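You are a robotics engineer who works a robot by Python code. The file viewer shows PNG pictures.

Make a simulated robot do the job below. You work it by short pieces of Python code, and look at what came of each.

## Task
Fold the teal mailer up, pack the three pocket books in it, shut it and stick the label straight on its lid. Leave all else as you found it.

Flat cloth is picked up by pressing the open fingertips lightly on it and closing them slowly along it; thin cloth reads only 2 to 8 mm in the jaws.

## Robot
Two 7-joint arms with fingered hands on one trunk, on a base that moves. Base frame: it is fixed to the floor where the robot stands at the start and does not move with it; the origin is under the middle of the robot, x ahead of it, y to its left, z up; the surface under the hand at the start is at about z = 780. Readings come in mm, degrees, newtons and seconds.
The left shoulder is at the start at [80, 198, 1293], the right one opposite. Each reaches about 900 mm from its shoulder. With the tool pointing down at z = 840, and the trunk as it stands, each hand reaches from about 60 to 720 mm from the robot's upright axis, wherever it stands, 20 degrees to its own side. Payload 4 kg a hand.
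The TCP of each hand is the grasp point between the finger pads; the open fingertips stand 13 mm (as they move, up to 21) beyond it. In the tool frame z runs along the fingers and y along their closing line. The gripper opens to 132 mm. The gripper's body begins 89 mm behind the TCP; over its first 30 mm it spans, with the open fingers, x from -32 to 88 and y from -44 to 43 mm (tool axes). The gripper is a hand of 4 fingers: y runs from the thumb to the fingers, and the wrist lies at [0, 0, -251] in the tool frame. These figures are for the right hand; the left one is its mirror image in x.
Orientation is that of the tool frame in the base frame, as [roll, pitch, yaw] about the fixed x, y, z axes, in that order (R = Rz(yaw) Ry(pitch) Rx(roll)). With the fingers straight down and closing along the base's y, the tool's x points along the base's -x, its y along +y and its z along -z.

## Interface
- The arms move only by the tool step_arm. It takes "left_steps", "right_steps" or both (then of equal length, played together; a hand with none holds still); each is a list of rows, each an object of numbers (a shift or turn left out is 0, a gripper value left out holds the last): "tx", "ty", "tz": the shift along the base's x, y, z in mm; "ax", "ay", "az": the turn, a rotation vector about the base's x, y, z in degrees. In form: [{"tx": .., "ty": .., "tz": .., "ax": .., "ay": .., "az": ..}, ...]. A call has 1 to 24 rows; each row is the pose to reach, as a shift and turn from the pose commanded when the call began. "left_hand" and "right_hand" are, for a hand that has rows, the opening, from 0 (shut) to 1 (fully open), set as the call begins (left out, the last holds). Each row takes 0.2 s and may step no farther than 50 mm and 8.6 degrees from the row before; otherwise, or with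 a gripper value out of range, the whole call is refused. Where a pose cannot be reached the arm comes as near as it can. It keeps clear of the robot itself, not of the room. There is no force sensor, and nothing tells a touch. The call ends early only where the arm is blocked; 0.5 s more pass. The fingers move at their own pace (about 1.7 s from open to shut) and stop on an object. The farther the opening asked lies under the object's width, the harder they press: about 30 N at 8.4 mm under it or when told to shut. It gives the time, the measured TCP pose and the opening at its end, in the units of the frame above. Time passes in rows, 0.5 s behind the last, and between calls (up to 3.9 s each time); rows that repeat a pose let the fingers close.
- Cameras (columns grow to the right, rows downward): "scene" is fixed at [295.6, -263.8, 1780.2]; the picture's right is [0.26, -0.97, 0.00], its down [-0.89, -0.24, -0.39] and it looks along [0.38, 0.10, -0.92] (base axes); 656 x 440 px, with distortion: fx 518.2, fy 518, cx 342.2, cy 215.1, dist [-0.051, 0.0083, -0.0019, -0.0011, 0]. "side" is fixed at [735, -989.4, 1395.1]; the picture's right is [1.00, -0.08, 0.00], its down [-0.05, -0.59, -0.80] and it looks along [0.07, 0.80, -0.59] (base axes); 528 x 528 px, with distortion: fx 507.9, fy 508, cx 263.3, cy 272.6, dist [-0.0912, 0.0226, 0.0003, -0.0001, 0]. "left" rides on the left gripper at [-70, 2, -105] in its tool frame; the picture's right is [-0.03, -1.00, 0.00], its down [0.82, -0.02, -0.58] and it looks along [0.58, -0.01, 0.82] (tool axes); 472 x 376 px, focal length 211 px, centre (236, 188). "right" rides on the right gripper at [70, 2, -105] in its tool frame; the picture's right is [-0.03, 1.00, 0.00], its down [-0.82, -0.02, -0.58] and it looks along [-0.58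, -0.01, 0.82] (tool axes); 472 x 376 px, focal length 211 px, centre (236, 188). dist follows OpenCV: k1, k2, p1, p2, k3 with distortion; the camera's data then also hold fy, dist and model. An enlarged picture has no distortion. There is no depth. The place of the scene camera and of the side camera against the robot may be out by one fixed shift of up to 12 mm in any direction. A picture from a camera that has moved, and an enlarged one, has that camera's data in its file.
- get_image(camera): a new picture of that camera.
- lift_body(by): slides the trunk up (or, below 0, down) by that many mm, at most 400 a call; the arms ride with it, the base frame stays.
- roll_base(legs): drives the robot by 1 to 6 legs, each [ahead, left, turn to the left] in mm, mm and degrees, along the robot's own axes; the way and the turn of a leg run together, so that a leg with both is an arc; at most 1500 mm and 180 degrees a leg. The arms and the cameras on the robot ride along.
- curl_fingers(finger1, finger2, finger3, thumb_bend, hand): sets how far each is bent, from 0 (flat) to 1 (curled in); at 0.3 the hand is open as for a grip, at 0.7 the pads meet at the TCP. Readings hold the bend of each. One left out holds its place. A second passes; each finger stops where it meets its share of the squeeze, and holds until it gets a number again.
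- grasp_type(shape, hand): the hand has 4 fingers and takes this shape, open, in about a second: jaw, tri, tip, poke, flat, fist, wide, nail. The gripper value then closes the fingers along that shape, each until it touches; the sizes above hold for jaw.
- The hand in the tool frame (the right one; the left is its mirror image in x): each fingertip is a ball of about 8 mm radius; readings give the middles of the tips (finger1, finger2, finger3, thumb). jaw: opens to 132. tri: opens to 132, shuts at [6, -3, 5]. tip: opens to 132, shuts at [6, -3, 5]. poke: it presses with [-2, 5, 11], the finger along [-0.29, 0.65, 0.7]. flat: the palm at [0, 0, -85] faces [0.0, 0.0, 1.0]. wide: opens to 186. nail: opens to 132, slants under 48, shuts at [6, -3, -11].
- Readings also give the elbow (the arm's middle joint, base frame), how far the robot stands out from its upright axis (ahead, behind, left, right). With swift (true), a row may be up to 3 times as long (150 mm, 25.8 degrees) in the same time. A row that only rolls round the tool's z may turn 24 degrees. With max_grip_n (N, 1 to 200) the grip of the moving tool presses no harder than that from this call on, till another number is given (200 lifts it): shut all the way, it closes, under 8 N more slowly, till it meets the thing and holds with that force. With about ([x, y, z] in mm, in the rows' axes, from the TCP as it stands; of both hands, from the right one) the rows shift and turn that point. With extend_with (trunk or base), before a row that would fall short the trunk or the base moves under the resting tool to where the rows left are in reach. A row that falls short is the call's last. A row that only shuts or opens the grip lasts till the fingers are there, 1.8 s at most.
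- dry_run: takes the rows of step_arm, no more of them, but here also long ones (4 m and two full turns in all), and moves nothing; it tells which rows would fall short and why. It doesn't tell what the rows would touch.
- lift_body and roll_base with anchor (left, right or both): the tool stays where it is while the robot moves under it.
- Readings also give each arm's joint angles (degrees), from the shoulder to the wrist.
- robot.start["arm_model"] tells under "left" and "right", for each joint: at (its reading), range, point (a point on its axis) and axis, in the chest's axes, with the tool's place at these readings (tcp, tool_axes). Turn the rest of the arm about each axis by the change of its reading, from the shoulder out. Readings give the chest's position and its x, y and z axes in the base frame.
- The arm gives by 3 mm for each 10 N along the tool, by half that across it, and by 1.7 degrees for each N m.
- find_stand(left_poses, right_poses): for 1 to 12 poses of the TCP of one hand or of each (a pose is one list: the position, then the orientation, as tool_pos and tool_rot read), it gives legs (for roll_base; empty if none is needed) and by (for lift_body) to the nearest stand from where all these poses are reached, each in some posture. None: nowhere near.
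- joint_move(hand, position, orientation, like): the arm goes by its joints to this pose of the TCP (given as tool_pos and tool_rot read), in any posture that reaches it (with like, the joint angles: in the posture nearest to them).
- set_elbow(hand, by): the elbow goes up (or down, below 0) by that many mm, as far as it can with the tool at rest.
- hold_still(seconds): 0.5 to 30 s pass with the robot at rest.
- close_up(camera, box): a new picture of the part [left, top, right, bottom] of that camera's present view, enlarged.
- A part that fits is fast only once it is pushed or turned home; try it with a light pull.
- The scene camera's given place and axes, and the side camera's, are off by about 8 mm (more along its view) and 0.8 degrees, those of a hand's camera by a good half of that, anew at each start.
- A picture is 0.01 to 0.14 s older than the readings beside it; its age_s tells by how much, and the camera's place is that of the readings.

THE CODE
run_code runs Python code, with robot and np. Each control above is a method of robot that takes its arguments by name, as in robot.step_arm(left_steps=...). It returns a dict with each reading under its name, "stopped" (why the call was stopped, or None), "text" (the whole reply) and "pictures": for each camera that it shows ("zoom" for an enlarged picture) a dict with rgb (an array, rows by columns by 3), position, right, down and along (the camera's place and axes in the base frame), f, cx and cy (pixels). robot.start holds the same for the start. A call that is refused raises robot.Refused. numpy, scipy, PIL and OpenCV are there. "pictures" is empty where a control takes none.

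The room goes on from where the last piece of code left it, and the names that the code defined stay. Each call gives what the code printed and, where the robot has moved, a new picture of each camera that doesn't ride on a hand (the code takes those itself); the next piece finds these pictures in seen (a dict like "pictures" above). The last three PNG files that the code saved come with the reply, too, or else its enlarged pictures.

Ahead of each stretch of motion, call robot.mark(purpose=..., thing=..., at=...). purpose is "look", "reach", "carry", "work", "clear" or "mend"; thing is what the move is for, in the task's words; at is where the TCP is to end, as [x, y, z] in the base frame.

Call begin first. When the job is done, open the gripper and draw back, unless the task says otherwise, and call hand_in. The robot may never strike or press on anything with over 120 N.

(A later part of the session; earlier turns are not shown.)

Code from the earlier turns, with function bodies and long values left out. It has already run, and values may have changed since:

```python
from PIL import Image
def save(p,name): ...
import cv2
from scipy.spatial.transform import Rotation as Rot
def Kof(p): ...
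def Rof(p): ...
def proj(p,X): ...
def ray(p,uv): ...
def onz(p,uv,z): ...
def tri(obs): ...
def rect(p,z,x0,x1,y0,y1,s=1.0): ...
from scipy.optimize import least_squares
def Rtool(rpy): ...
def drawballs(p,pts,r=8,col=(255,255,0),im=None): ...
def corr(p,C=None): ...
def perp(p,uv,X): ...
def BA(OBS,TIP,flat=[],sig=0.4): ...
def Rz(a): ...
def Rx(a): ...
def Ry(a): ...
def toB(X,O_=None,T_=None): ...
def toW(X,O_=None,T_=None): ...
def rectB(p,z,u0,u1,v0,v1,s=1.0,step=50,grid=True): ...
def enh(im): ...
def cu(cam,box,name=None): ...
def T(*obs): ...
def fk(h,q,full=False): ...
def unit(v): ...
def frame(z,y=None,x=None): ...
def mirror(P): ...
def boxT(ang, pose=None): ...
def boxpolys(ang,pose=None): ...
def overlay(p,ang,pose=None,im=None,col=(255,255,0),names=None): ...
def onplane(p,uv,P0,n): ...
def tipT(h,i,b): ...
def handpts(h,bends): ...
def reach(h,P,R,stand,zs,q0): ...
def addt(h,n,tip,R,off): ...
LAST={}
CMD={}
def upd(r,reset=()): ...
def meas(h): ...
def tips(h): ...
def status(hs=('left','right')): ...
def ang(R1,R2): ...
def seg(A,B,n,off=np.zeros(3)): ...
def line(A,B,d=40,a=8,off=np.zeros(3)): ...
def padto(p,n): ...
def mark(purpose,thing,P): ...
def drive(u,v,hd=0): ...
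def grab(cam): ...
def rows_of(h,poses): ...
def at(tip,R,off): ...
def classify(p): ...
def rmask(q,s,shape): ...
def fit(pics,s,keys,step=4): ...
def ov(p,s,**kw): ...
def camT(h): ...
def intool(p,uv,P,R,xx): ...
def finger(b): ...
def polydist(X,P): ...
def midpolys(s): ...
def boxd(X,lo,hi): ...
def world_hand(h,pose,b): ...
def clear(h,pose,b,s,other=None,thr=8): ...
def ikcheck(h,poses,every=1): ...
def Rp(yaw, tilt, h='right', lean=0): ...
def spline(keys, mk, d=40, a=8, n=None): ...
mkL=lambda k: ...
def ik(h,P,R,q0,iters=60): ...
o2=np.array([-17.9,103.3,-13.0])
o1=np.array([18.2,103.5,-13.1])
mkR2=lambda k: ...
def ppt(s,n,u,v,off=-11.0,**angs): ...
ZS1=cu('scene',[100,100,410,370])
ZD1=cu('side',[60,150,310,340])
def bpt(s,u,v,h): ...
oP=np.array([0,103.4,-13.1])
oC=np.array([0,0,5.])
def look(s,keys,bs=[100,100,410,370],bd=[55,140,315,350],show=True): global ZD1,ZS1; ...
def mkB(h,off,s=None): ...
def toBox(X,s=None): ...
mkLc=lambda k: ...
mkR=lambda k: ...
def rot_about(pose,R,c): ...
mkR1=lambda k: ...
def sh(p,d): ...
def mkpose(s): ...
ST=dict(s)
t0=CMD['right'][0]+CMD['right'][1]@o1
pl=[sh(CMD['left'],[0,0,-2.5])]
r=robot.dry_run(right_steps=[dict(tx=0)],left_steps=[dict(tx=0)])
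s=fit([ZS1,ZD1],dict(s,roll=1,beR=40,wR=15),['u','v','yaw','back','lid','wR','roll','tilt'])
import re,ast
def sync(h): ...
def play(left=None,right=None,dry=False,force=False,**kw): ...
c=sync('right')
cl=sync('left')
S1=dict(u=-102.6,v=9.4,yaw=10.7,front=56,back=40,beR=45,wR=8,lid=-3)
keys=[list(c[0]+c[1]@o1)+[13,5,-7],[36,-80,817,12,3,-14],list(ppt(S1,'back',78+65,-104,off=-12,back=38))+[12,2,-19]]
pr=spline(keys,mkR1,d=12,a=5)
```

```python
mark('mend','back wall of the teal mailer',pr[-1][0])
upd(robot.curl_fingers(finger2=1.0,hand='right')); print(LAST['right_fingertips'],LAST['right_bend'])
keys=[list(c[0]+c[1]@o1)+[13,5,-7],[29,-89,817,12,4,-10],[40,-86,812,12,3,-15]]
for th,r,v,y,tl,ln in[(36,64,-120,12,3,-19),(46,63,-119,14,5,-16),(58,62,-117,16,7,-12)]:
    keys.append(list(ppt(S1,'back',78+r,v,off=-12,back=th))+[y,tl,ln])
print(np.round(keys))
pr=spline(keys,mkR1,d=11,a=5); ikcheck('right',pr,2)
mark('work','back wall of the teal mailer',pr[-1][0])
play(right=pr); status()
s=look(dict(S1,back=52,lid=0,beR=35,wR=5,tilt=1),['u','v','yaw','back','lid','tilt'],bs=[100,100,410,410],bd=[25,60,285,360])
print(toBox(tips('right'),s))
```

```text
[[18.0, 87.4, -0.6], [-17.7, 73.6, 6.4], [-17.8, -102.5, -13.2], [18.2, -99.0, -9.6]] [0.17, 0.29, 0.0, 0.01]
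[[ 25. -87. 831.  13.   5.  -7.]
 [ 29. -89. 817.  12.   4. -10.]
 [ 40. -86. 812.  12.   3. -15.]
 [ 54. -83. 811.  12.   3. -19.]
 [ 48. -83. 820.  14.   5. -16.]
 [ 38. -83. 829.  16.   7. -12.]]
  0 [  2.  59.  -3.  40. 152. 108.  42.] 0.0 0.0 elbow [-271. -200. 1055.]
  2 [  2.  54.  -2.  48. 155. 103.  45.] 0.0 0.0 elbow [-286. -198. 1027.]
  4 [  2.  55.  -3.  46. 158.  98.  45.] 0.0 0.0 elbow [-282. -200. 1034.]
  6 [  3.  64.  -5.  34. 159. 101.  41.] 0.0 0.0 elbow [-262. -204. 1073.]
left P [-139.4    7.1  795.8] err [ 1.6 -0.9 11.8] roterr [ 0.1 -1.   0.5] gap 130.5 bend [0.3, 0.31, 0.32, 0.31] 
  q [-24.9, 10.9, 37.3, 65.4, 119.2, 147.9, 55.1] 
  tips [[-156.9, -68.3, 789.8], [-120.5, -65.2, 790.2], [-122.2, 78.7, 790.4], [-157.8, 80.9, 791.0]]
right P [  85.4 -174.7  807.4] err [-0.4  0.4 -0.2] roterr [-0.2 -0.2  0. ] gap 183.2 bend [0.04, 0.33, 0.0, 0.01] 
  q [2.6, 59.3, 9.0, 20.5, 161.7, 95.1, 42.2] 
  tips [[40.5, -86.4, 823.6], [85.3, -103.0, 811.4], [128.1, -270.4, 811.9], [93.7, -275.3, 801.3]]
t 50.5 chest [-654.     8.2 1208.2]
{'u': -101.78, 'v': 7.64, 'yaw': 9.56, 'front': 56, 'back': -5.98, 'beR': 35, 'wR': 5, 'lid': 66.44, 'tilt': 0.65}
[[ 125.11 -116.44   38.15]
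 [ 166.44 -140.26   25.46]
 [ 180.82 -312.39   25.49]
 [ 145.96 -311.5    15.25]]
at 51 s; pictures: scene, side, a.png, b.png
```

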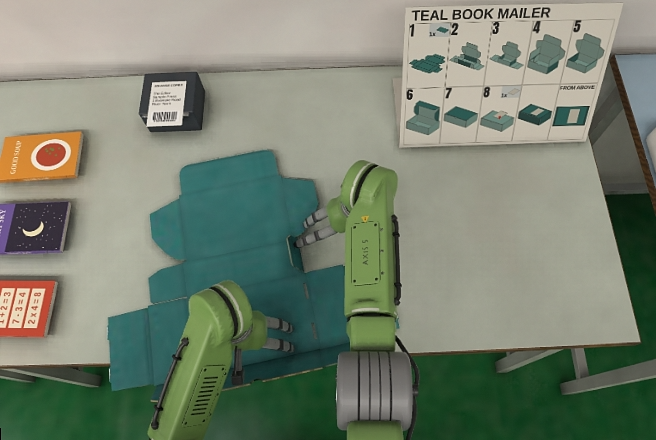

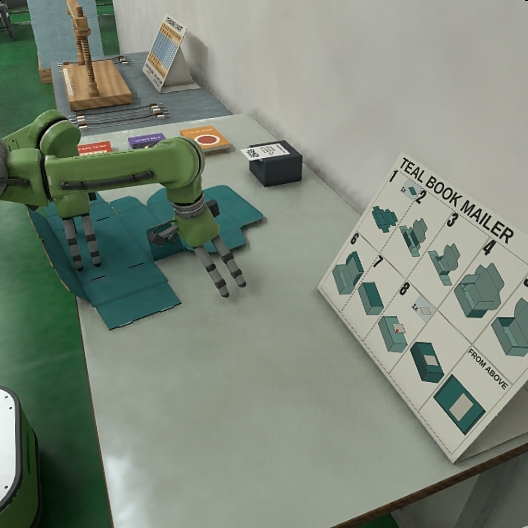

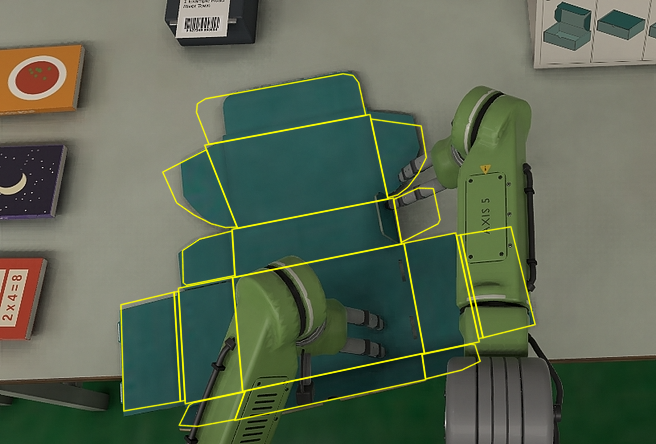

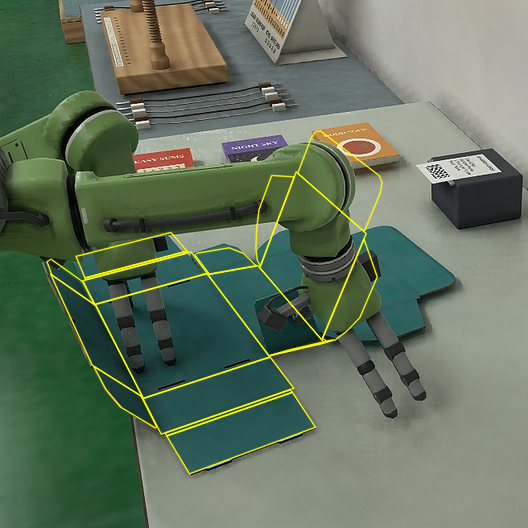

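```python
s=look(dict(u=-102,v=8,yaw=10,front=56,back=0,lid=0,beR=100),['u','v','yaw','back','lid','front'],bs=[100,100,410,410],bd=[25,140,285,360])
ST=s
Zx=cu('scene',[260,200,370,290]); Zy=cu('side',[130,205,210,285])
for a in(95,105,115): print(a,proj(corr(Zx),toW(ppt(s,'beR',134.3,-190.5,0,beR=a))),proj(corr(Zy),toW(ppt(s,'beR',85,-190.5,0,beR=a))))
Image.fromarray(np.hstack([ov(Zx,s),cv2.resize(ov(Zy,s),(444,444))])).save('c.png')
print(LAST['right_fingertips'])
```

```text
{'u': -104.5, 'v': 9.14, 'yaw': 10.42, 'front': 57.1, 'back': 1.65, 'lid': 0.52, 'beR': 100}
95 [217.4  175.04] [132.85 166.69]
105 [186.82 183.37] [119.31 155.19]
115 [158.34 193.16] [107.77 150.28]
[[17.4, 98.5, -8.5], [-18.4, 68.9, 8.2], [-17.8, -102.5, -13.2], [18.2, -99.0, -9.6]]
at 51 s; pictures: a.png, b.png, c.png
```

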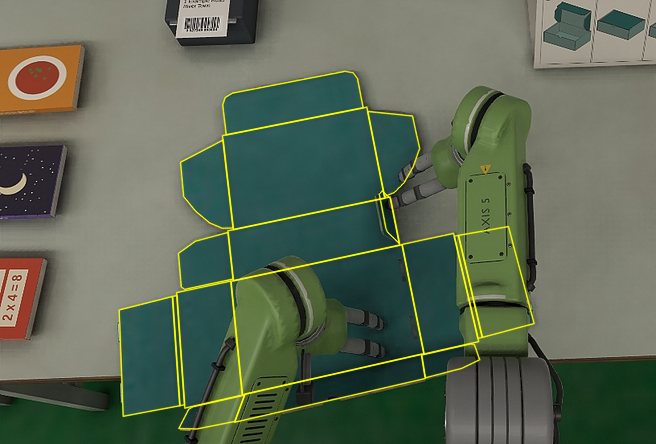

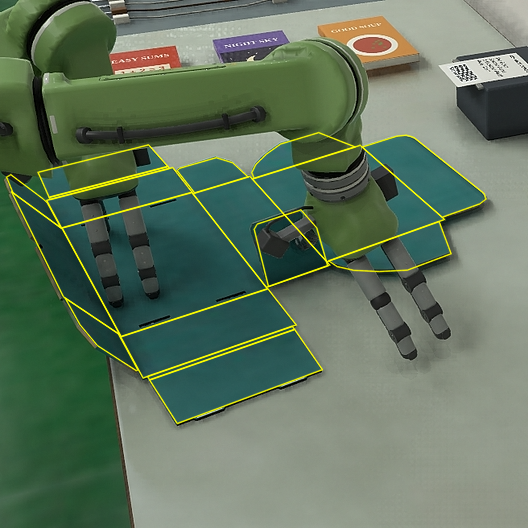

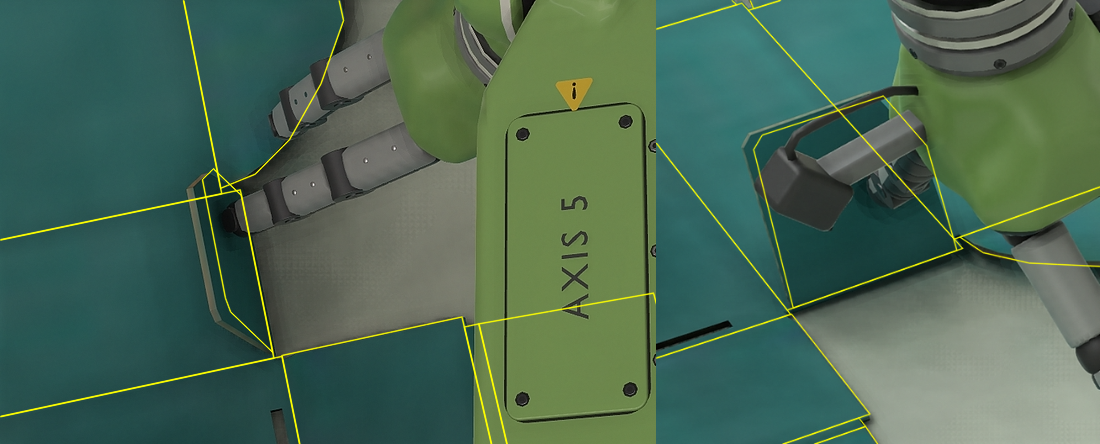

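```python
ST=dict(u=-104.5,v=9.1,yaw=10.4,front=56,beR=105)
upd(robot.hold_still(seconds=15))
CMD['right']=meas('right'); t0=CMD['right'][0]+CMD['right'][1]@o1
pr=spline([list(t0)+[16,7,-12],list(bpt(ST,112,-165,58))+[8,6,-8],list(bpt(ST,70,-222,85))+[-6,5,-3]],mkR1,d=40,a=8)
for p in pr: print(clear('right',p,[0,.33,0,0],dict(ST,beR=45),thr=6))
mark('clear','back ear of the teal mailer',pr[-1][0])
play(right=pr); 
seq=[]
for dt in(0,1,2,4,8):
    if dt: upd(robot.hold_still(seconds=dt))
    seq.append((LAST['time_s'],cu('scene',[260,200,370,290]),cu('side',[130,205,210,285])))
for t,a,b in seq: print(t,fit([a],dict(ST,beR=50),['beR'])['beR'])
Image.fromarray(np.hstack([a['rgb'][120:400,150:450] for t,a,b in seq])).save('a.png')
Image.fromarray(np.hstack([ov(seq[-1][1],dict(ST,beR=50)),cv2.resize(ov(seq[-1][2],dict(ST,beR=50)),(444,444))])).save('b.png')
status(('right',)); print(LAST['right_fingertips'])
```

```text
[]
[('beR', 'tip0', 5.4)]
[]
[]
67.0 64.75
68.0 64.75
70.0 64.75
74.0 64.75
82.0 64.75
right P [  13.8 -298.1  847.8] err [1.3 1.9 0.9] roterr [0.  0.2 0.1] gap 187.7 bend [0.0, 0.33, 0.0, 0.01] 
  q [12.7, 41.0, 35.5, 24.2, 143.4, 121.9, 42.1] 
  tips [[5.8, -195.1, 868.6], [39.6, -231.2, 846.5], [20.3, -402.7, 852.9], [-14.9, -395.1, 847.8]]
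t 82.0 chest [-653.8    8.8 1207.6]
[[17.9, 103.1, -12.8], [-18.4, 68.9, 8.2], [-17.8, -102.5, -13.2], [18.2, -99.0, -9.6]]
at 82 s; pictures: scene, side, a.png, b.png
```

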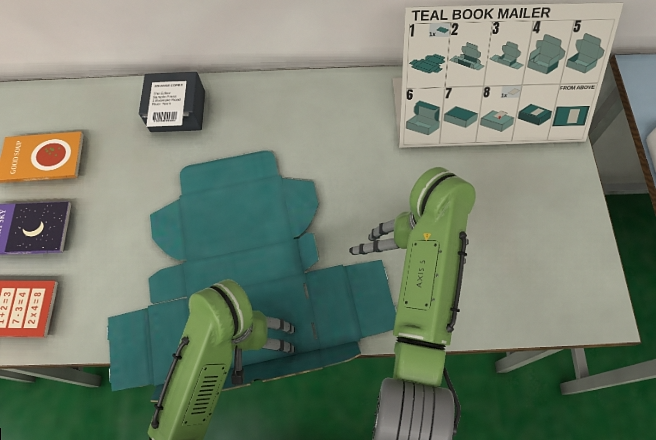

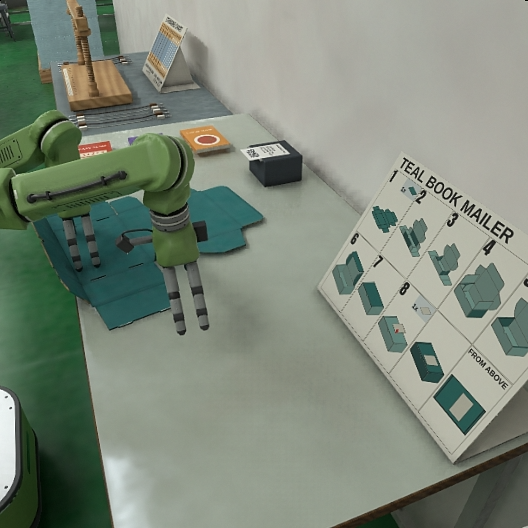

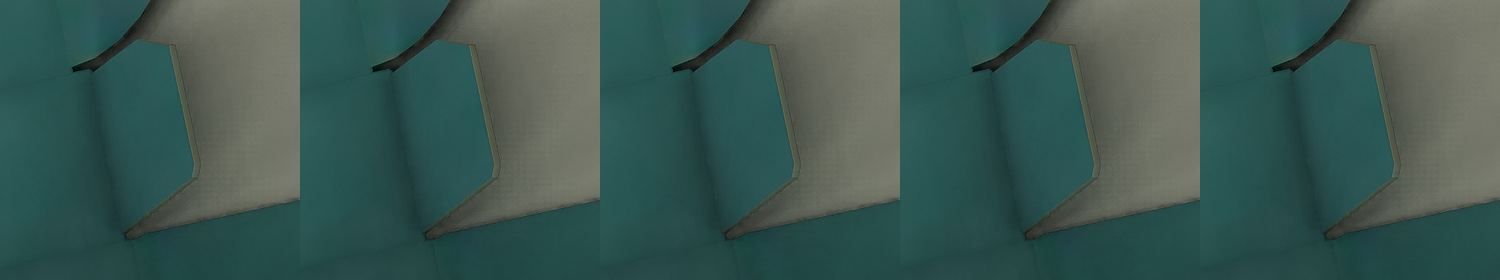

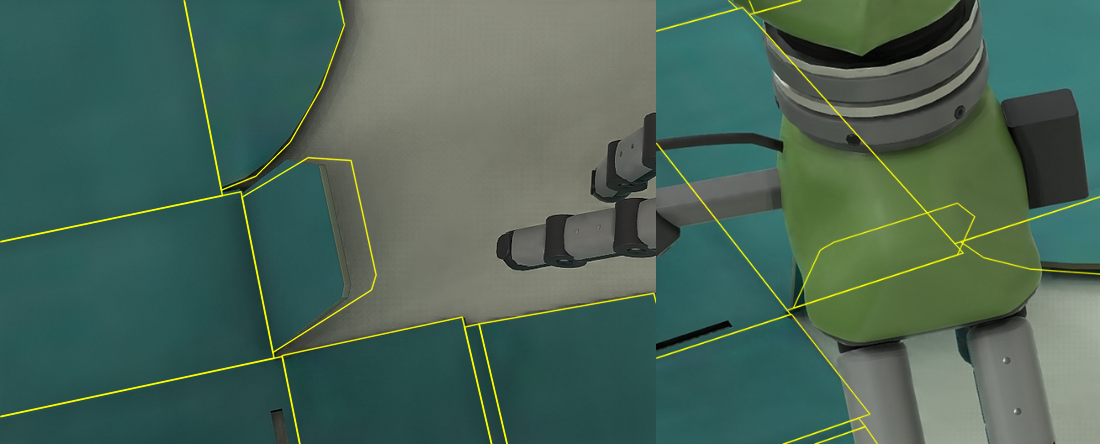

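```python
ST.update(beR=63)
CMD['left']=sync('left'); c0=CMD['left'][0]+CMD['left'][1]@oC; c1=bpt(ST,24,22,8); print(c0,c1)
pl=[mkLc([c0[0],c0[1],795,0,0])]+spline([[c0[0],c0[1],795,0,0],[(c0[0]+c1[0])/2,(c0[1]+c1[1])/2,803,5,0],[c1[0],c1[1],797,10.4,0]],mkLc,d=22)+[mkLc([c1[0],c1[1],z,10.4,0]) for z in(788,781)]
mark('reach','front wall of the teal mailer',bpt(ST,-200,-60,0))
upd(robot.curl_fingers(finger1=0,finger2=0,hand='right'))
CMD['right']=meas('right'); t0=CMD['right'][0]+CMD['right'][1]@oP
e=ppt(ST,'front',-78-60,-48,off=-22,front=56)
pr=spline([list(t0)+[-6,5,-3],list(bpt(ST,-60,-190,100))+[-35,8,0],list(bpt(ST,-135,-120,88))+[-60,14,0],list(bpt(ST,-152,-66,58))+[-72,18,0],list(e)+[-76,18,0]],mkR,d=42,a=8)
for p in pr: print((p[0]+p[1]@oP).round(0),clear('right',p,0,ST,(pl[-1],0.3),thr=8))
ikcheck('right',pr,3)
play(left=pl,right=pr,dry=True)
```

```text
[-141.89    7.2   781.62] [-84.87  35.07 791.  ]
[  -7. -196.  875.] []
[ -37. -196.  878.] []
[ -67. -194.  881.] []
[ -97. -192.  882.] []
[-126. -189.  883.] []
[-153. -182.  882.] []
[-178. -168.  880.] []
[-199. -150.  876.] []
[-218. -130.  870.] []
[-234. -108.  858.] []
[-242.  -83.  841.] []
[-223.  -62.  820.] []
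  0 [ 13.  28.  47.  33. 136. 133.  40.] 0.0 0.0 elbow [-333. -246. 1047.]
  3 [ 16. -11.  81.  44. 129. 146.  46.] 0.0 0.0 elbow [-442. -227. 1018.]
  6 [ 15. -43.  81.  82. 128. 150.  65.] 0.0 0.0 elbow [-559. -193.  975.]
  9 [ -5. -44.  42. 126. 133. 138. 111.] 0.0 0.0 elbow [-660. -195.  917.]
  11 [-25. -34.  26. 127. 131. 127. 144.] 0.0 0.0 elbow [-648. -222.  897.]
in reach
at 83 s; pictures: scene, side
```

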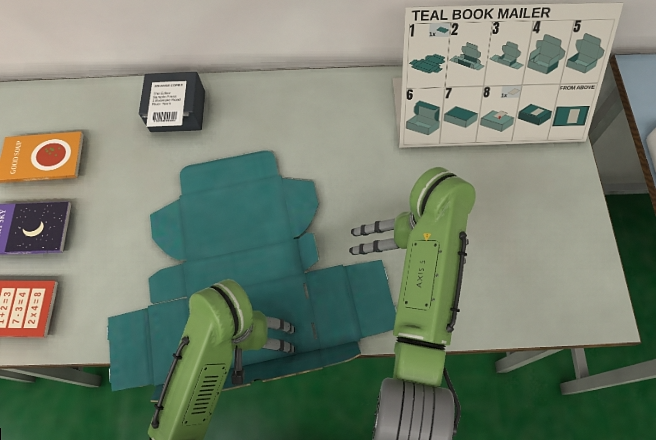

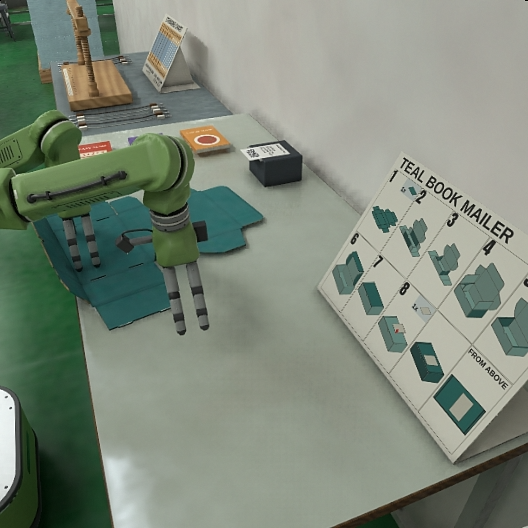

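```python
pr2=pr+[at(ppt(ST,'front',-78-60,-48,off=-12,front=th),Rp(y,tl),oP) for th,y,tl in[(62,-78,17),(76,-79,16),(90,-79.6,14),(103,-79.6,12),(115,-79.6,10),(126,-79.6,8),(134,-79.6,6),(138,-79.6,6)]]
mark('work','front wall of the teal mailer',pr2[-1][0])
play(left=pl,right=pr2); status()
s=look(dict(ST,front=132),['u','v','yaw','front'],bs=[100,140,410,410],bd=[25,150,285,360])
upd(robot.hold_still(seconds=15)); status()
s=look(s,['front'],bs=[100,140,410,410],bd=[25,150,285,360])
```

```text
STOPPED stopped in row 9 (right hand): the arm was blocked (arm near the robot's body); the commanded pose is now the measured one
Traceback (most recent call last):
  File "code60", line 4, in <module>
    play(left=pl,right=pr2); status()
    ~~~~^^^^^^^^^^^^^^^^^^^
  File "code55", line 28, in play
    raise RuntimeError('call ended early')
RuntimeError: call ended early
at 86 s; pictures: scene, side
```

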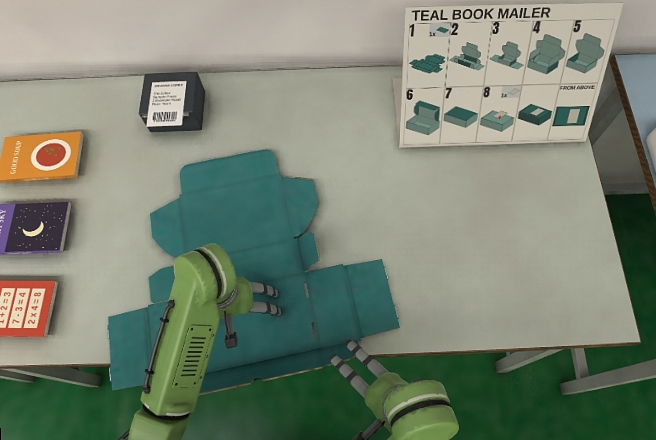

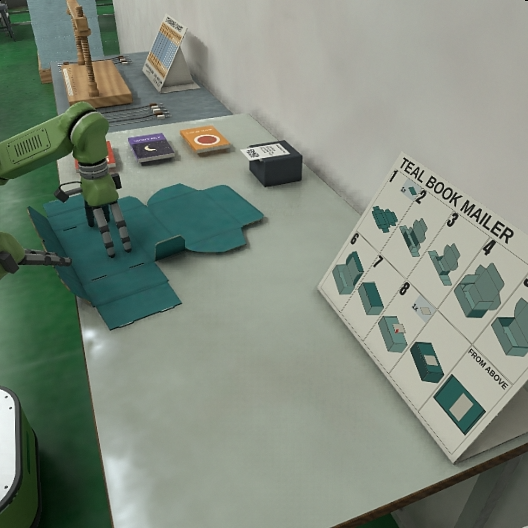

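```python
status(); print(toB(LAST['right_elbow']),toB(LAST['left_elbow']),LAST['stands out'])
t0=CMD['right'][0]+CMD['right'][1]@oP; print(t0,toBox(t0),[ang(CMD['right'][1],p[1]).round(1) for p in pr[5:]])
```

```text
left P [-82.2  33.8 794.6] err [ 2.4 -0.5  0.7] roterr [ 0.3 -0.   0.3] gap 131.3 bend [0.3, 0.3, 0.3, 0.3] 
  q [-19.5, 24.0, 25.3, 61.9, 123.7, 142.7, 63.7] 
  tips [[-86.6, -43.6, 788.8], [-50.4, -36.2, 790.2], [-77.7, 109.6, 790.0], [-114.8, 104.0, 789.7]]
right P [-257.2 -231.1  845.1] err [ 0.4 -0.4 -1.2] roterr [ 0.1  0.2 -0. ] gap 187.7 bend [0.0, 0.0, 0.0, 0.01] 
  q [14.4, -37.7, 69.4, 93.0, 119.2, 160.2, 59.2] 
  tips [[-194.2, -153.1, 877.7], [-170.1, -179.7, 877.7], [-323.9, -311.7, 838.1], [-344.1, -281.7, 834.9]]
t 85.8 chest [-653.2    8.1 1205.8]
[-561.37 -190.39  947.  ] [-370.64  131.36  969.8 ] [629.0, 275.0, 283.0, 335.0]
[-182.97 -166.03  879.58] [-108.79 -158.09   96.58] [np.float64(8.7), np.float64(2.0), np.float64(5.1), np.float64(12.0), np.float64(18.1), np.float64(23.5), np.float64(27.4)]
at 86 s; pictures: none, as the robot has not moved
```

```python
c0=CMD['left'][0]+CMD['left'][1]@oC
pl=[mkLc([c0[0],c0[1],z,10.4,0]) for z in(785,780)]
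y0=np.degrees(np.arctan2(-CMD['right'][1][1,0],-CMD['right'][1][0,0])); print(y0)
e=ppt(ST,'front',-78-60,-48,off=-20,front=56)
pr=spline([list(t0)+[y0,10.5,0],list(bpt(ST,-110,-110,90))+[-60,11,0],list(bpt(ST,-128,-70,80))+[-72,12,0],list(bpt(ST,-140,-55,55))+[-76,13,0],list(e)+[-77,14,0]],mkR,d=30,a=7)
for p in pr: print((p[0]+p[1]@oP).round(0),clear('right',p,0,ST,(pl[-1],0.3),thr=8))
pr2=pr+[at(ppt(ST,'front',-78-60,-48,off=-12,front=th),Rp(y,tl),oP) for th,y,tl in[(62,-78,14),(76,-79,14),(90,-79.6,13),(103,-79.6,12),(115,-79.6,10),(126,-79.6,8),(134,-79.6,6),(138,-79.6,6)]]
ikcheck('right',pr2,1)
```

```text
-49.38568390293522
[-186. -145.  877.] []
[-190. -126.  874.] []
[-198. -109.  871.] []
[-208.  -94.  868.] []
[-221.  -80.  860.] []
[-232.  -72.  841.] []
[-222.  -61.  822.] []
  0 [  9. -47.  79.  89. 127. 149.  78.] 0.0 0.0 elbow [-580. -188.  967.]
  1 [  3. -49.  75.  95. 127. 147.  89.] 0.0 0.0 elbow [-594. -188.  960.]
  2 [ -3. -49.  71. 101. 126. 146. 100.] 0.0 0.0 elbow [-606. -191.  953.]
  3 [-10. -49.  66. 106. 124. 145. 111.] 0.0 0.0 elbow [-618. -197.  945.]
  4 [-17. -48.  59. 112. 123. 144. 123.] 0.0 0.0 elbow [-628. -206.  935.]
  5 [-23. -43.  47. 118. 123. 141. 133.] 0.0 0.0 elbow [-638. -215.  918.]
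  6 [-25. -36.  36. 120. 125. 137. 139.] 0.0 0.0 elbow [-630. -215.  902.]
  7 [-25. -36.  42. 116. 124. 138. 139.] 0.0 0.0 elbow [-618. -209.  907.]
  8 [-25. -37.  48. 111. 123. 139. 139.] 0.0 0.0 elbow [-606. -203.  913.]
  9 [-24. -38.  55. 104. 123. 140. 139.] 0.0 0.0 elbow [-591. -196.  924.]
  10 [-23. -38.  61.  97. 124. 139. 138.] 0.0 0.0 elbow [-578. -190.  933.]
  11 [-23. -37.  68.  88. 124. 140. 137.] 0.0 0.0 elbow [-563. -184.  945.]
  12 [-22. -36.  72.  81. 124. 140. 137.] 0.0 0.0 elbow [-549. -179.  954.]
  13 [-21. -34.  75.  75. 124. 141. 135.] 0.0 0.0 elbow [-537. -174.  962.]
  14 [-21. -33.  74.  75. 124. 141. 136.] 0.0 0.0 elbow [-534. -173.  961.]
at 86 s; pictures: none, as the robot has not moved
```

```python
mark('work','front wall of the teal mailer',pr2[-1][0])
play(left=pl,right=pr2); status()
s=look(dict(ST,front=132),['u','v','yaw','front'],bs=[100,140,410,410],bd=[25,150,285,360])
upd(robot.hold_still(seconds=15)); status()
s=look(s,['front'],bs=[100,140,410,410],bd=[25,150,285,360])
```

```text
left P [-82.6  33.4 794.1] err [ 1.9 -0.9  9.1] roterr [ 0.2 -0.5 -0.1] gap 131.7 bend [0.3, 0.3, 0.29, 0.3] 
  q [-19.4, 24.6, 25.6, 59.2, 125.4, 140.4, 65.4] 
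  tips [[-87.2, -44.0, 788.2], [-51.0, -36.6, 789.3], [-78.7, 109.5, 788.4], [-114.1, 103.4, 789.0]]
right P [-238.   -64.5  809.6] err [-1.6 -0.6  1.4] roterr [ 0.3 -0.3 -0.2] gap 189.4 bend [0.0, 0.0, 0.0, 0.01] 
  q [-20.9, -24.9, 58.4, 86.6, 116.5, 150.7, 127.6] 
  tips [[-138.8, -28.9, 836.5], [-134.3, -65.0, 835.0], [-336.5, -100.3, 811.4], [-339.1, -64.2, 808.3]]
t 89.3 chest [-657.4    7.8 1210.1]
{'u': -103.0, 'v': 9.34, 'yaw': 10.31, 'front': 134.71, 'beR': 63}
left P [-82.3  33.3 794.2] err [ 2.1 -1.   9.2] roterr [ 0.2 -0.4 -0.1] gap 131.8 bend [0.3, 0.3, 0.3, 0.3] 
  q [-19.4, 24.8, 25.6, 59.1, 125.4, 140.5, 65.3] 
  tips [[-86.9, -44.0, 788.3], [-50.7, -36.7, 789.4], [-77.3, 108.9, 789.5], [-114.3, 102.6, 788.8]]
right P [-237.5  -64.7  809.4] err [-1.1 -0.8  1.2] roterr [ 0.3 -0.3 -0. ] gap 185.2 bend [0.02, 0.0, 0.0, 0.01] 
  q [-20.8, -24.9, 58.3, 86.6, 116.6, 150.7, 127.5] 
  tips [[-143.3, -29.4, 832.1], [-132.6, -63.8, 836.0], [-336.0, -100.9, 811.2], [-338.6, -64.8, 808.1]]
t 104.3 chest [-657.1    8.  1210.1]
{'u': -103.0, 'v': 9.34, 'yaw': 10.31, 'front': 138.71, 'beR': 63}
at 104 s; pictures: scene, side, a.png, b.png
```

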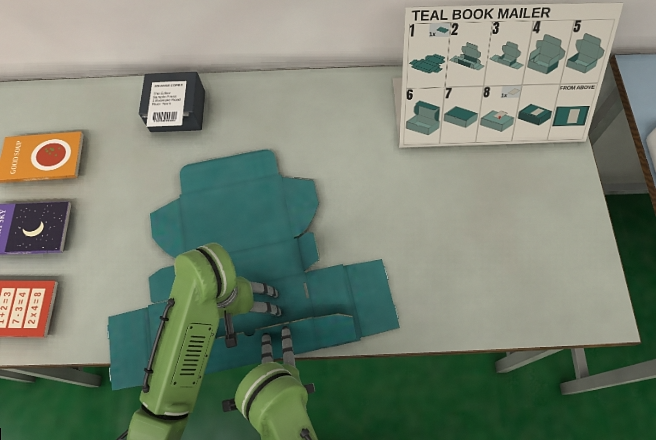

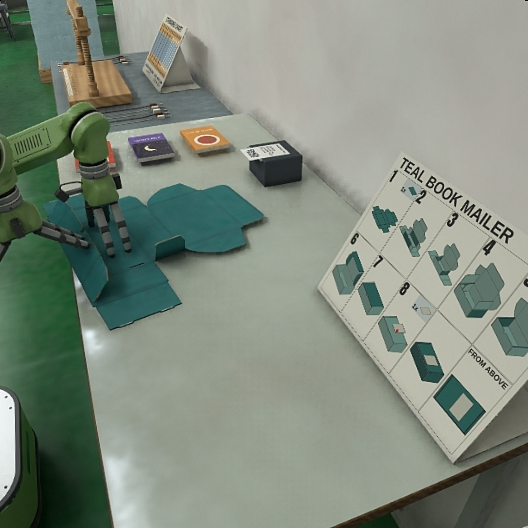

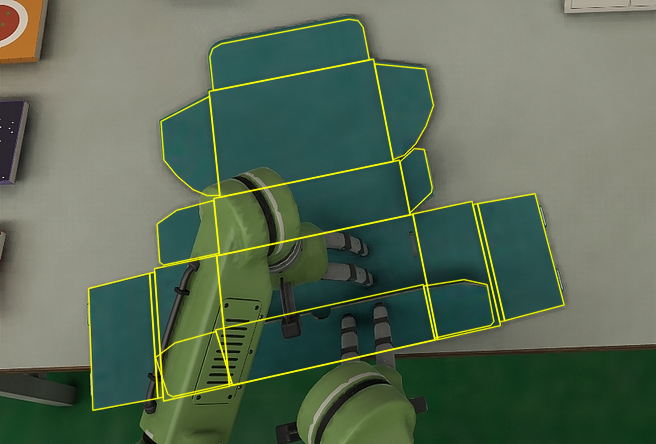

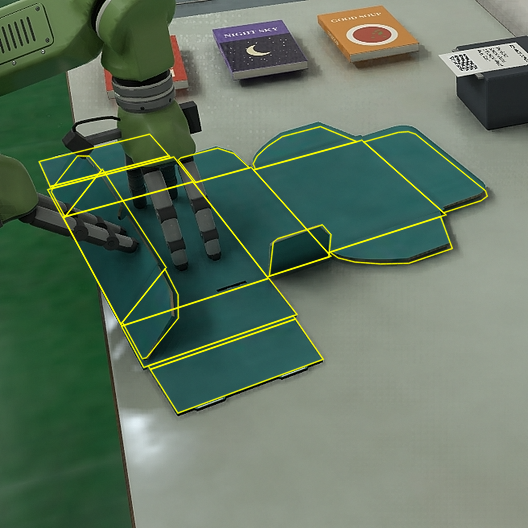

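```python
ST.update(u=-103.3,v=9.3,yaw=10.3)
pr=[at(ppt(ST,'front',-78-r,v,off=-13,front=th),Rp(y,tl),oP) for th,r,v,y,tl in[(126,60,-48,-79.6,7),(110,60,-49,-79,8),(92,60,-52,-78,9),(74,61,-58,-76,9)]]
mark('clear','front wall of the teal mailer',pr[-1][0])
play(right=pr)
for dt in(0,2,4):
    if dt: upd(robot.hold_still(seconds=dt))
    s=look(dict(ST,front=90),['front'],bs=[180,270,400,410],bd=[25,190,185,350])
status(('right',)); print(clear('right',meas('right'),0,s,thr=30))
```

```text
{'u': -103.3, 'v': 9.3, 'yaw': 10.3, 'front': 94.0, 'beR': 63}
{'u': -103.3, 'v': 9.3, 'yaw': 10.3, 'front': 94.0, 'beR': 63}
{'u': -103.3, 'v': 9.3, 'yaw': 10.3, 'front': 94.0, 'beR': 63}
right P [-295.1  -92.3  809.5] err [ 0.5 -1.2  0.6] roterr [ 0.  -0.  -0.1] gap 187.4 bend [0.0, 0.0, 0.0, 0.01] 
  q [-19.8, -38.7, 56.2, 104.0, 119.2, 147.5, 125.6] 
  tips [[-202.7, -51.0, 838.0], [-192.8, -85.1, 839.1], [-391.1, -134.4, 806.5], [-395.8, -98.5, 803.5]]
t 112.2 chest [-657.     7.9 1210.1]
[('front', 'tip1', 20.8)]
at 112 s; pictures: scene, side, a.png, b.png
```

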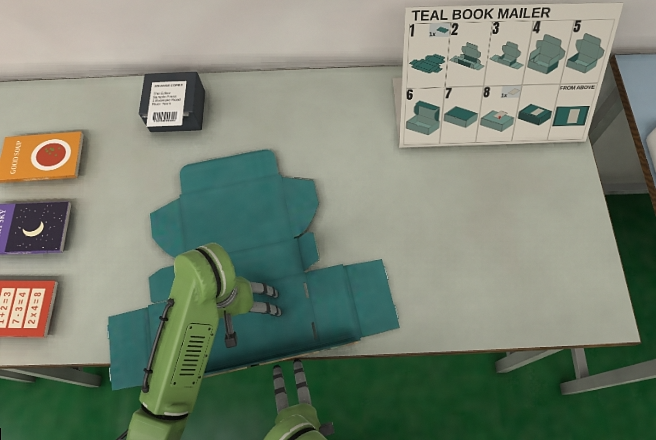

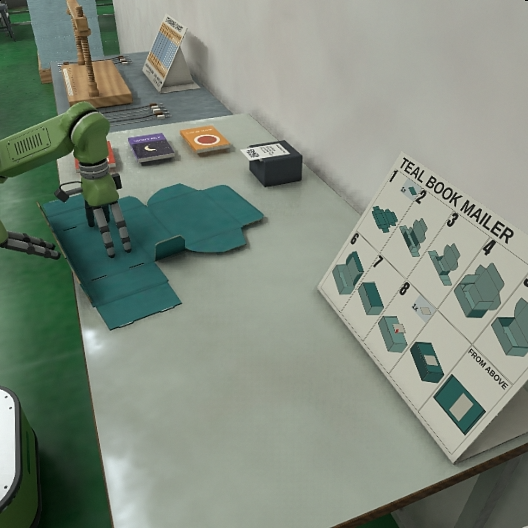

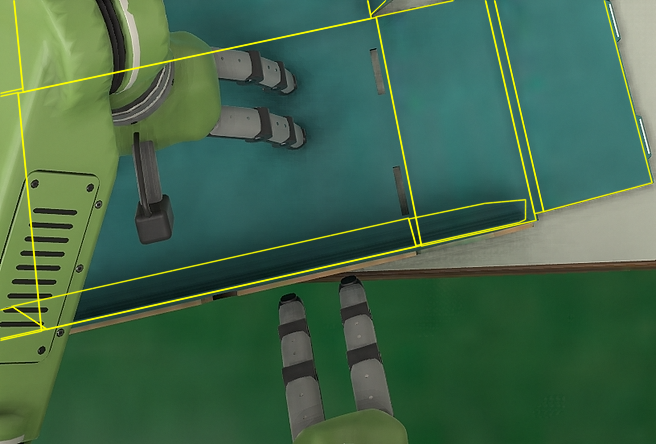

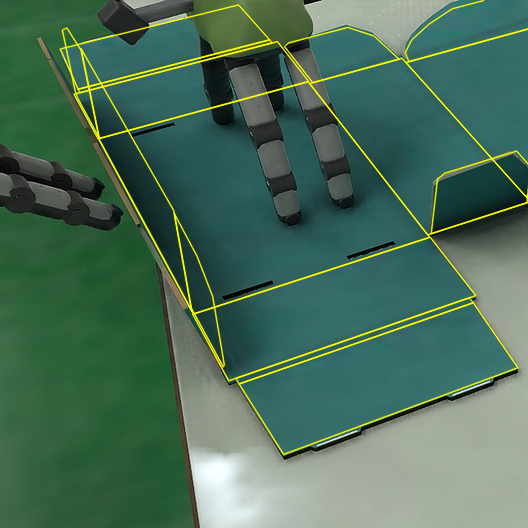

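```python
def solve(s,keys,obs):
    def f(x):
        t=dict(s); t.update(zip(keys,x)); return np.concatenate([proj(corr(p),toW(ppt(t,n,u,v,o)))-np.array(uv) for p,uv,n,u,v,o in obs])
    r=least_squares(f,[s.get(k,0) for k in keys]); t=dict(s); t.update({k:round(float(v),1) for k,v in zip(keys,r.x)}); print({k:t[k] for k in keys},'res',r.fun.round(1)); return t
Zx=cu('scene',[265,325,375,395],'a.png'); Zy=cu('side',[40,225,120,305],'b.png')
for a in(75,80,85): print(a,proj(corr(Zx),toW(ppt(ST,'front',-152,-118.6,-1.5,front=a))),proj(corr(Zy),toW(ppt(ST,'front',-152,-118.6,-1.5,front=a))))
```

```text
75 [325.45 185.54] [156.1 222.8]
80 [321.03 163.56] [176.34 212.22]
85 [316.65 141.57] [197.32 203.09]
at 112 s; pictures: a.png, b.png
```

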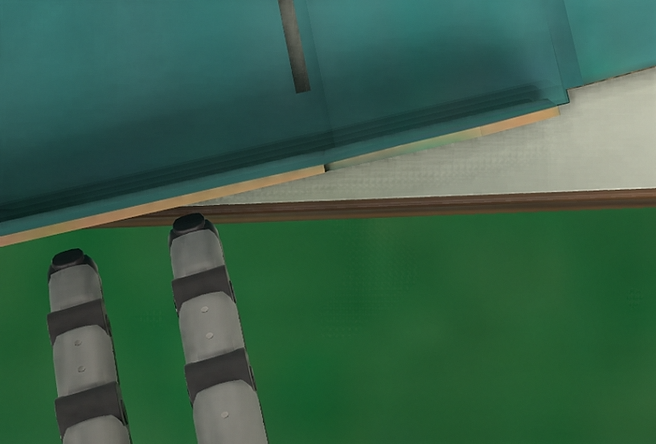

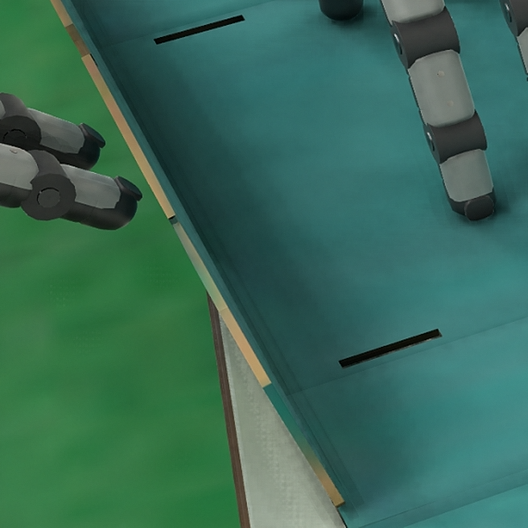

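```python
pr=[at(ppt(ST,'front',-78-59,v,off=-11.5,front=th),Rp(y,tl),oP) for th,v,y,tl in[(88,-54,-78,9),(104,-50,-79.6,8),(120,-48,-79.6,6),(134,-48,-79.6,4),(145,-48,-79.6,2),(152,-48,-79.6,1),(154,-48,-79.6,1)]]
print(clear('left',meas('left'),0.3,dict(ST,front=156),thr=10),clear('right',pr[-1],0,dict(ST,front=154),(meas('left'),0.3),thr=5))
mark('work','front wall of the teal mailer',pr[-1][0])
play(right=pr); upd(robot.hold_still(seconds=15)); status()
s=look(dict(ST,front=152),['u','v','yaw','front'],bs=[100,140,410,410],bd=[25,150,285,360])
```

```text
[('table', 'tip3', 1.0), ('base', 'tip3', -2.0), ('front', 'f0_1', 6.9)] [('front', 'tip1', 0.5), ('other:f0_1', 'tip0', -2.5)]
left P [-82.5  32.3 795.4] err [ 2.  -2.  10.4] roterr [ 0.3 -0.5  0.2] gap 131.4 bend [0.3, 0.3, 0.3, 0.3] 
  q [-19.4, 24.9, 25.4, 59.2, 125.6, 140.1, 65.9] 
  tips [[-86.6, -45.1, 789.4], [-51.7, -37.2, 791.2], [-77.8, 107.9, 790.8], [-113.8, 101.4, 789.8]]
right P [-225.7  -62.7  808.3] err [ 0.  -0.7  4. ] roterr [ 0.6 -1.4 -0.1] gap 185.6 bend [0.01, 0.01, 0.0, 0.01] 
  q [-19.9, -20.6, 60.5, 78.3, 113.1, 155.8, 122.7] 
  tips [[-129.0, -27.3, 824.1], [-122.1, -62.5, 825.2], [-323.8, -98.6, 816.9], [-326.7, -62.5, 813.7]]
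t 129.1 chest [-658.4    8.6 1209.9]
{'u': -99.01, 'v': 10.19, 'yaw': 11.44, 'front': 148.97, 'beR': 63}
at 129 s; pictures: scene, side, a.png, b.png
```

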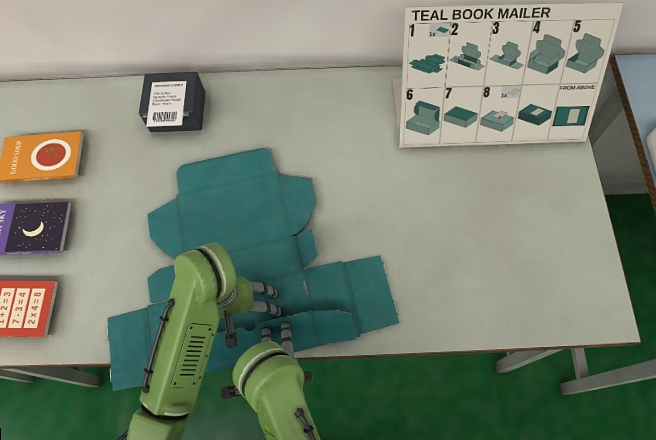

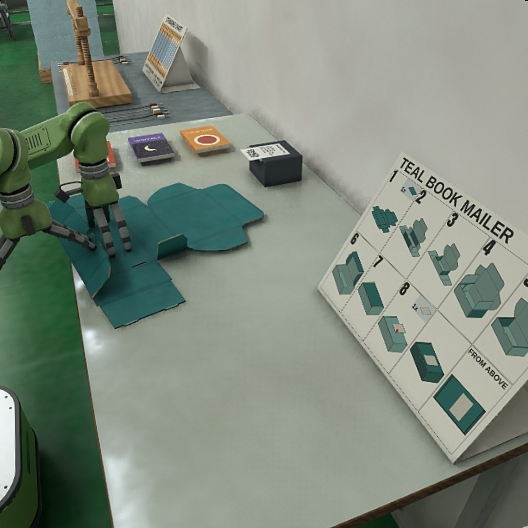

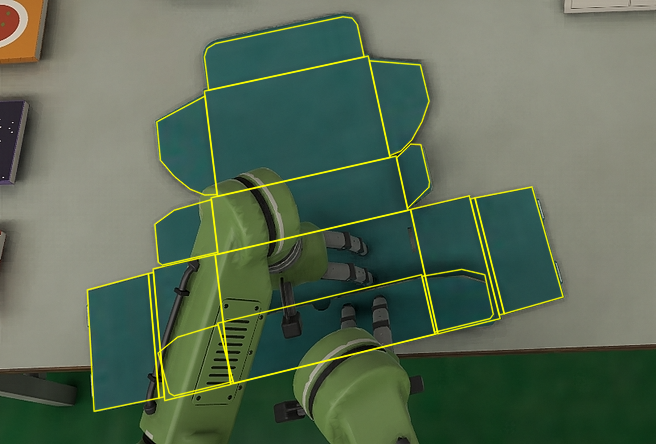

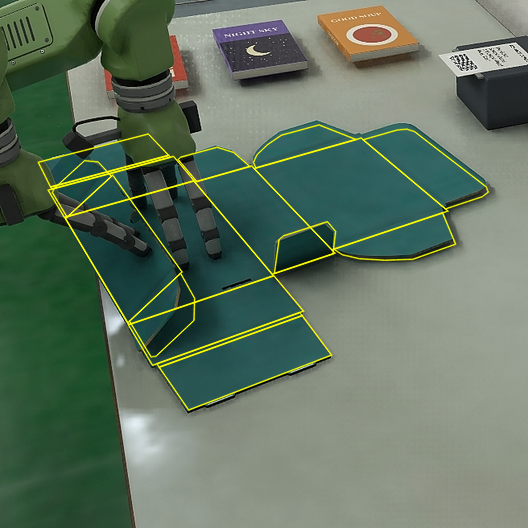

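```python
ST.update(u=s['u'],v=s['v'],yaw=s['yaw'])
Zx=cu('scene',[255,285,375,365]); Zy=cu('side',[70,240,160,330])
Image.fromarray(ov(Zx,dict(ST,front=143),names=['front','feR','outR','base'])).save('a.png'); Image.fromarray(ov(Zy,dict(ST,front=143),names=['front','feR','outR','base'])).save('b.png')
t=dict(ST,front=143); R_,t_=boxT(t,mkpose(t))['front']; print((tips('right')-t_)@R_)
```

```text
[[-135.6   -30.83   -8.1 ]
 [-136.08  -66.64   -9.03]
 [  32.51  -62.03 -125.75]
 [  30.97  -26.09 -120.51]]
at 129 s; pictures: a.png, b.png
```

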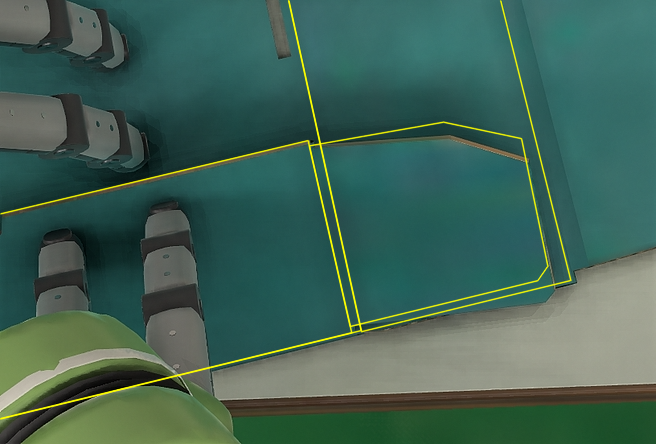

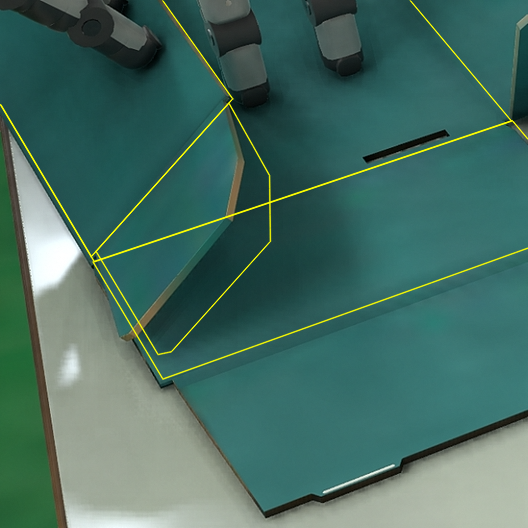

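```python
upd(robot.hold_still(seconds=15))
k0=list(toBox(CMD['right'][0]+CMD['right'][1]@oP))+[-79.6-ST['yaw'],1]
pr=spline([k0,[-56,-52,58,-90,4],[-82,-58,62,-87,5],[-106,-85,58,-78,5],[-114,-135,50,-66,4],[-113,-152,47,-62,4]],mkB('right',oP),d=26)
for p in pr: print(toBox(p[0]+p[1]@oP).round(0),clear('right',p,0,dict(ST,front=82),thr=8))
ikcheck('right',pr,2)
mark('reach','right front ear of the teal mailer',pr[-1][0])
play(right=pr); status(('right',))
s=look(dict(ST,front=83),['u','v','yaw'],bs=[100,140,410,410],bd=[25,150,285,360],show=False)
Zx=cu('scene',[255,300,375,380]); Zy=cu('side',[50,230,140,320])
Image.fromarray(ov(Zx,s,names=['front','feR','outR','base'])).save('a.png'); Image.fromarray(ov(Zy,s,names=['front','feR','outR','base'])).save('b.png')
```

```text
[-51. -51.  56.] [('front', 'f1_1', 4.4)]
[-75. -56.  62.] [('front', 'f0_2', -6.4)]
[-93. -66.  61.] [('front', 'tip1', -6.2)]
[-104.  -81.   59.] [('front', 'tip1', 3.6)]
[-109.  -98.   56.] [('front', 'tip1', 7.7)]
[-113. -116.   53.] []
[-114. -134.   50.] []
[-113. -152.   47.] []
  0 [-20. -33.  78.  70. 122. 144. 131.] 0.0 0.0 elbow [-530. -171.  976.]
  2 [-16. -44.  77.  83. 122. 145. 120.] 0.0 0.0 elbow [-574. -188.  968.]
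  4 [ -5. -46.  76.  86. 124. 145. 101.] 0.0 0.0 elbow [-586. -190.  966.]
  6 [  4. -44.  78.  81. 125. 145.  83.] 0.0 0.0 elbow [-574. -189.  969.]
  7 [  9. -42.  78.  77. 126. 144.  76.] 0.0 0.0 elbow [-562. -192.  970.]
right P [-258.8 -227.6  808.8] err [-0.3 -1.5 -0.9] roterr [0.3 0.3 0. ] gap 186.8 bend [0.0, 0.0, 0.0, 0.01] 
  q [9.5, -37.8, 71.2, 82.4, 122.0, 149.7, 71.1] 
  tips [[-191.5, -149.0, 827.6], [-168.8, -177.3, 828.3], [-327.1, -307.0, 814.7], [-347.1, -276.8, 811.6]]
t 146.4 chest [-656.9    9.6 1212.7]
{'u': -98.02, 'v': 10.77, 'yaw': 11.37, 'front': 83, 'beR': 63}
at 146 s; pictures: scene, side, a.png, b.png
```

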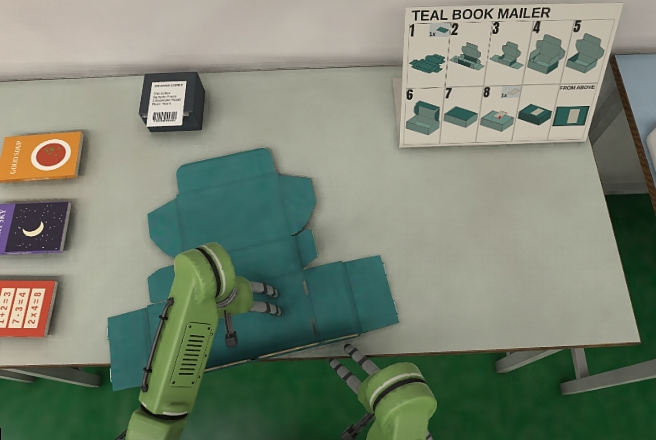

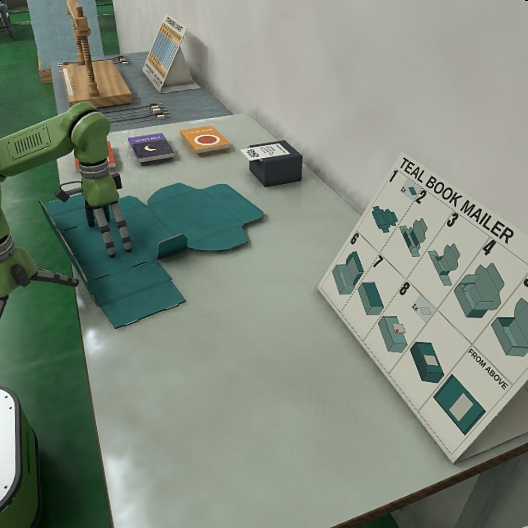

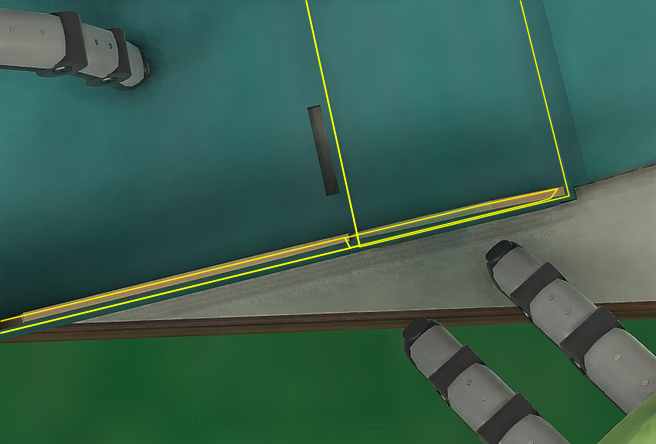

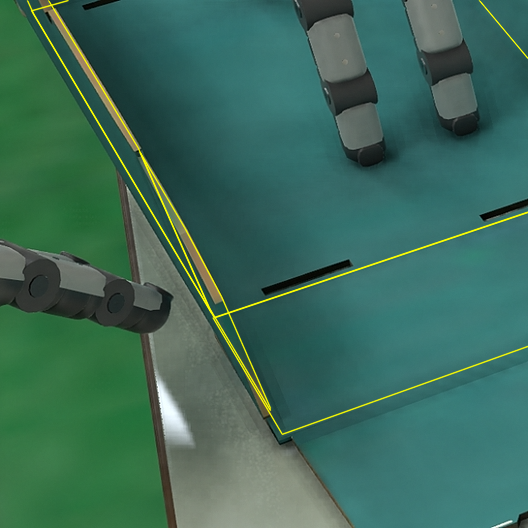

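```python
ST.update(u=-98.3,v=10.6,yaw=11.4,front=83.5)
def earpt(name,psi,r,h,s=None,off=-11.5,**kw):
    # point on the outer face of an ear: r from its hinge, h along the wall
    s=ST if s is None else s; su=-1 if name[0]=='f' else 1; sv=-1 if name[2]=='R' else 1
    return ppt(s,name,su*(78+h),sv*(118.6+r),off,**{name:psi},**kw)
CMD['right']=meas('right')
def RB(yaw,tilt,h='right',lean=0): return Rz(ST['yaw'])@Rp(yaw,tilt,h,lean)
pr=[]
for psi,r,h,y,o,fr in[(0,58,38,-60,o2,84),(18,58,35,-54,o2,87),(36,58,33,-47,o2,88),(54,60,32,-40,o2,88),(70,64,30,-33,o2,87),(86,32,28,-26,o1,85),(102,42,26,-19,o1,82),(117,51,24,-12,o1,79),(131,54,23,-6,o1,78),(141,55,23,-2,o1,77)]:
    pr.append(at(earpt('feR',psi,r,h,front=fr),RB(y,2),o))
    print(psi,toBox(pr[-1][0]+pr[-1][1]@o1).round(0),toBox(pr[-1][0]+pr[-1][1]@o2).round(0),clear('right',pr[-1],0,dict(ST,feR=psi,front=fr),(meas('left'),0.3),thr=5))
print([round(np.linalg.norm(a[0]-b[0])) for a,b in zip([CMD['right']]+pr,pr)])
ikcheck('right',pr,3)
```

```text
0 [-111. -145.   37.] [ -93. -177.   37.] [('feR', 'tip1', 0.4)]
18 [ -94. -148.   35.] [ -73. -177.   35.] [('feR', 'tip1', 0.5)]
36 [ -79. -146.   34.] [ -54. -172.   34.] [('feR', 'tip1', 0.5)]
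54 [ -65. -140.   34.] [ -37. -163.   33.] [('feR', 'tip0', -2.0)]
70 [ -54. -131.   33.] [ -23. -151.   33.] [('feR', 'tip0', -7.6)]
86 [ -49. -132.   31.] [ -17. -148.   30.] [('feR', 'tip0', 0.8)]
102 [ -39. -121.   32.] [  -4. -133.   32.] [('feR', 'tip0', 0.8)]
117 [ -33. -106.   33.] [   2. -113.   33.] [('feR', 'tip0', 0.8)]
131 [-36. -92.  33.] [  0. -96.  32.] [('feR', 'tip0', 0.8), ('other:f0_1', 'tip1', 0.2)]
141 [-41. -83.  32.] [ -5. -85.  32.] [('feR', 'tip0', 0.8), ('other:f0_1', 'tip1', -10.7)]
[18, 27, 26, 25, 23, 17, 25, 23, 16, 10]
  0 [  9. -37.  78.  71. 126. 143.  74.] 0.0 0.0 elbow [-544. -194.  975.]
  3 [  8. -18.  75.  51. 130. 137.  60.] 0.0 0.0 elbow [-470. -203.  992.]
  6 [  5.  -1.  67.  38. 134. 131.  46.] 0.0 0.0 elbow [-413. -202. 1010.]
  9 [ -0.   6.  61.  36. 135. 130.  34.] 0.0 0.0 elbow [-391. -187. 1015.]
at 146 s; pictures: none, as the robot has not moved
```

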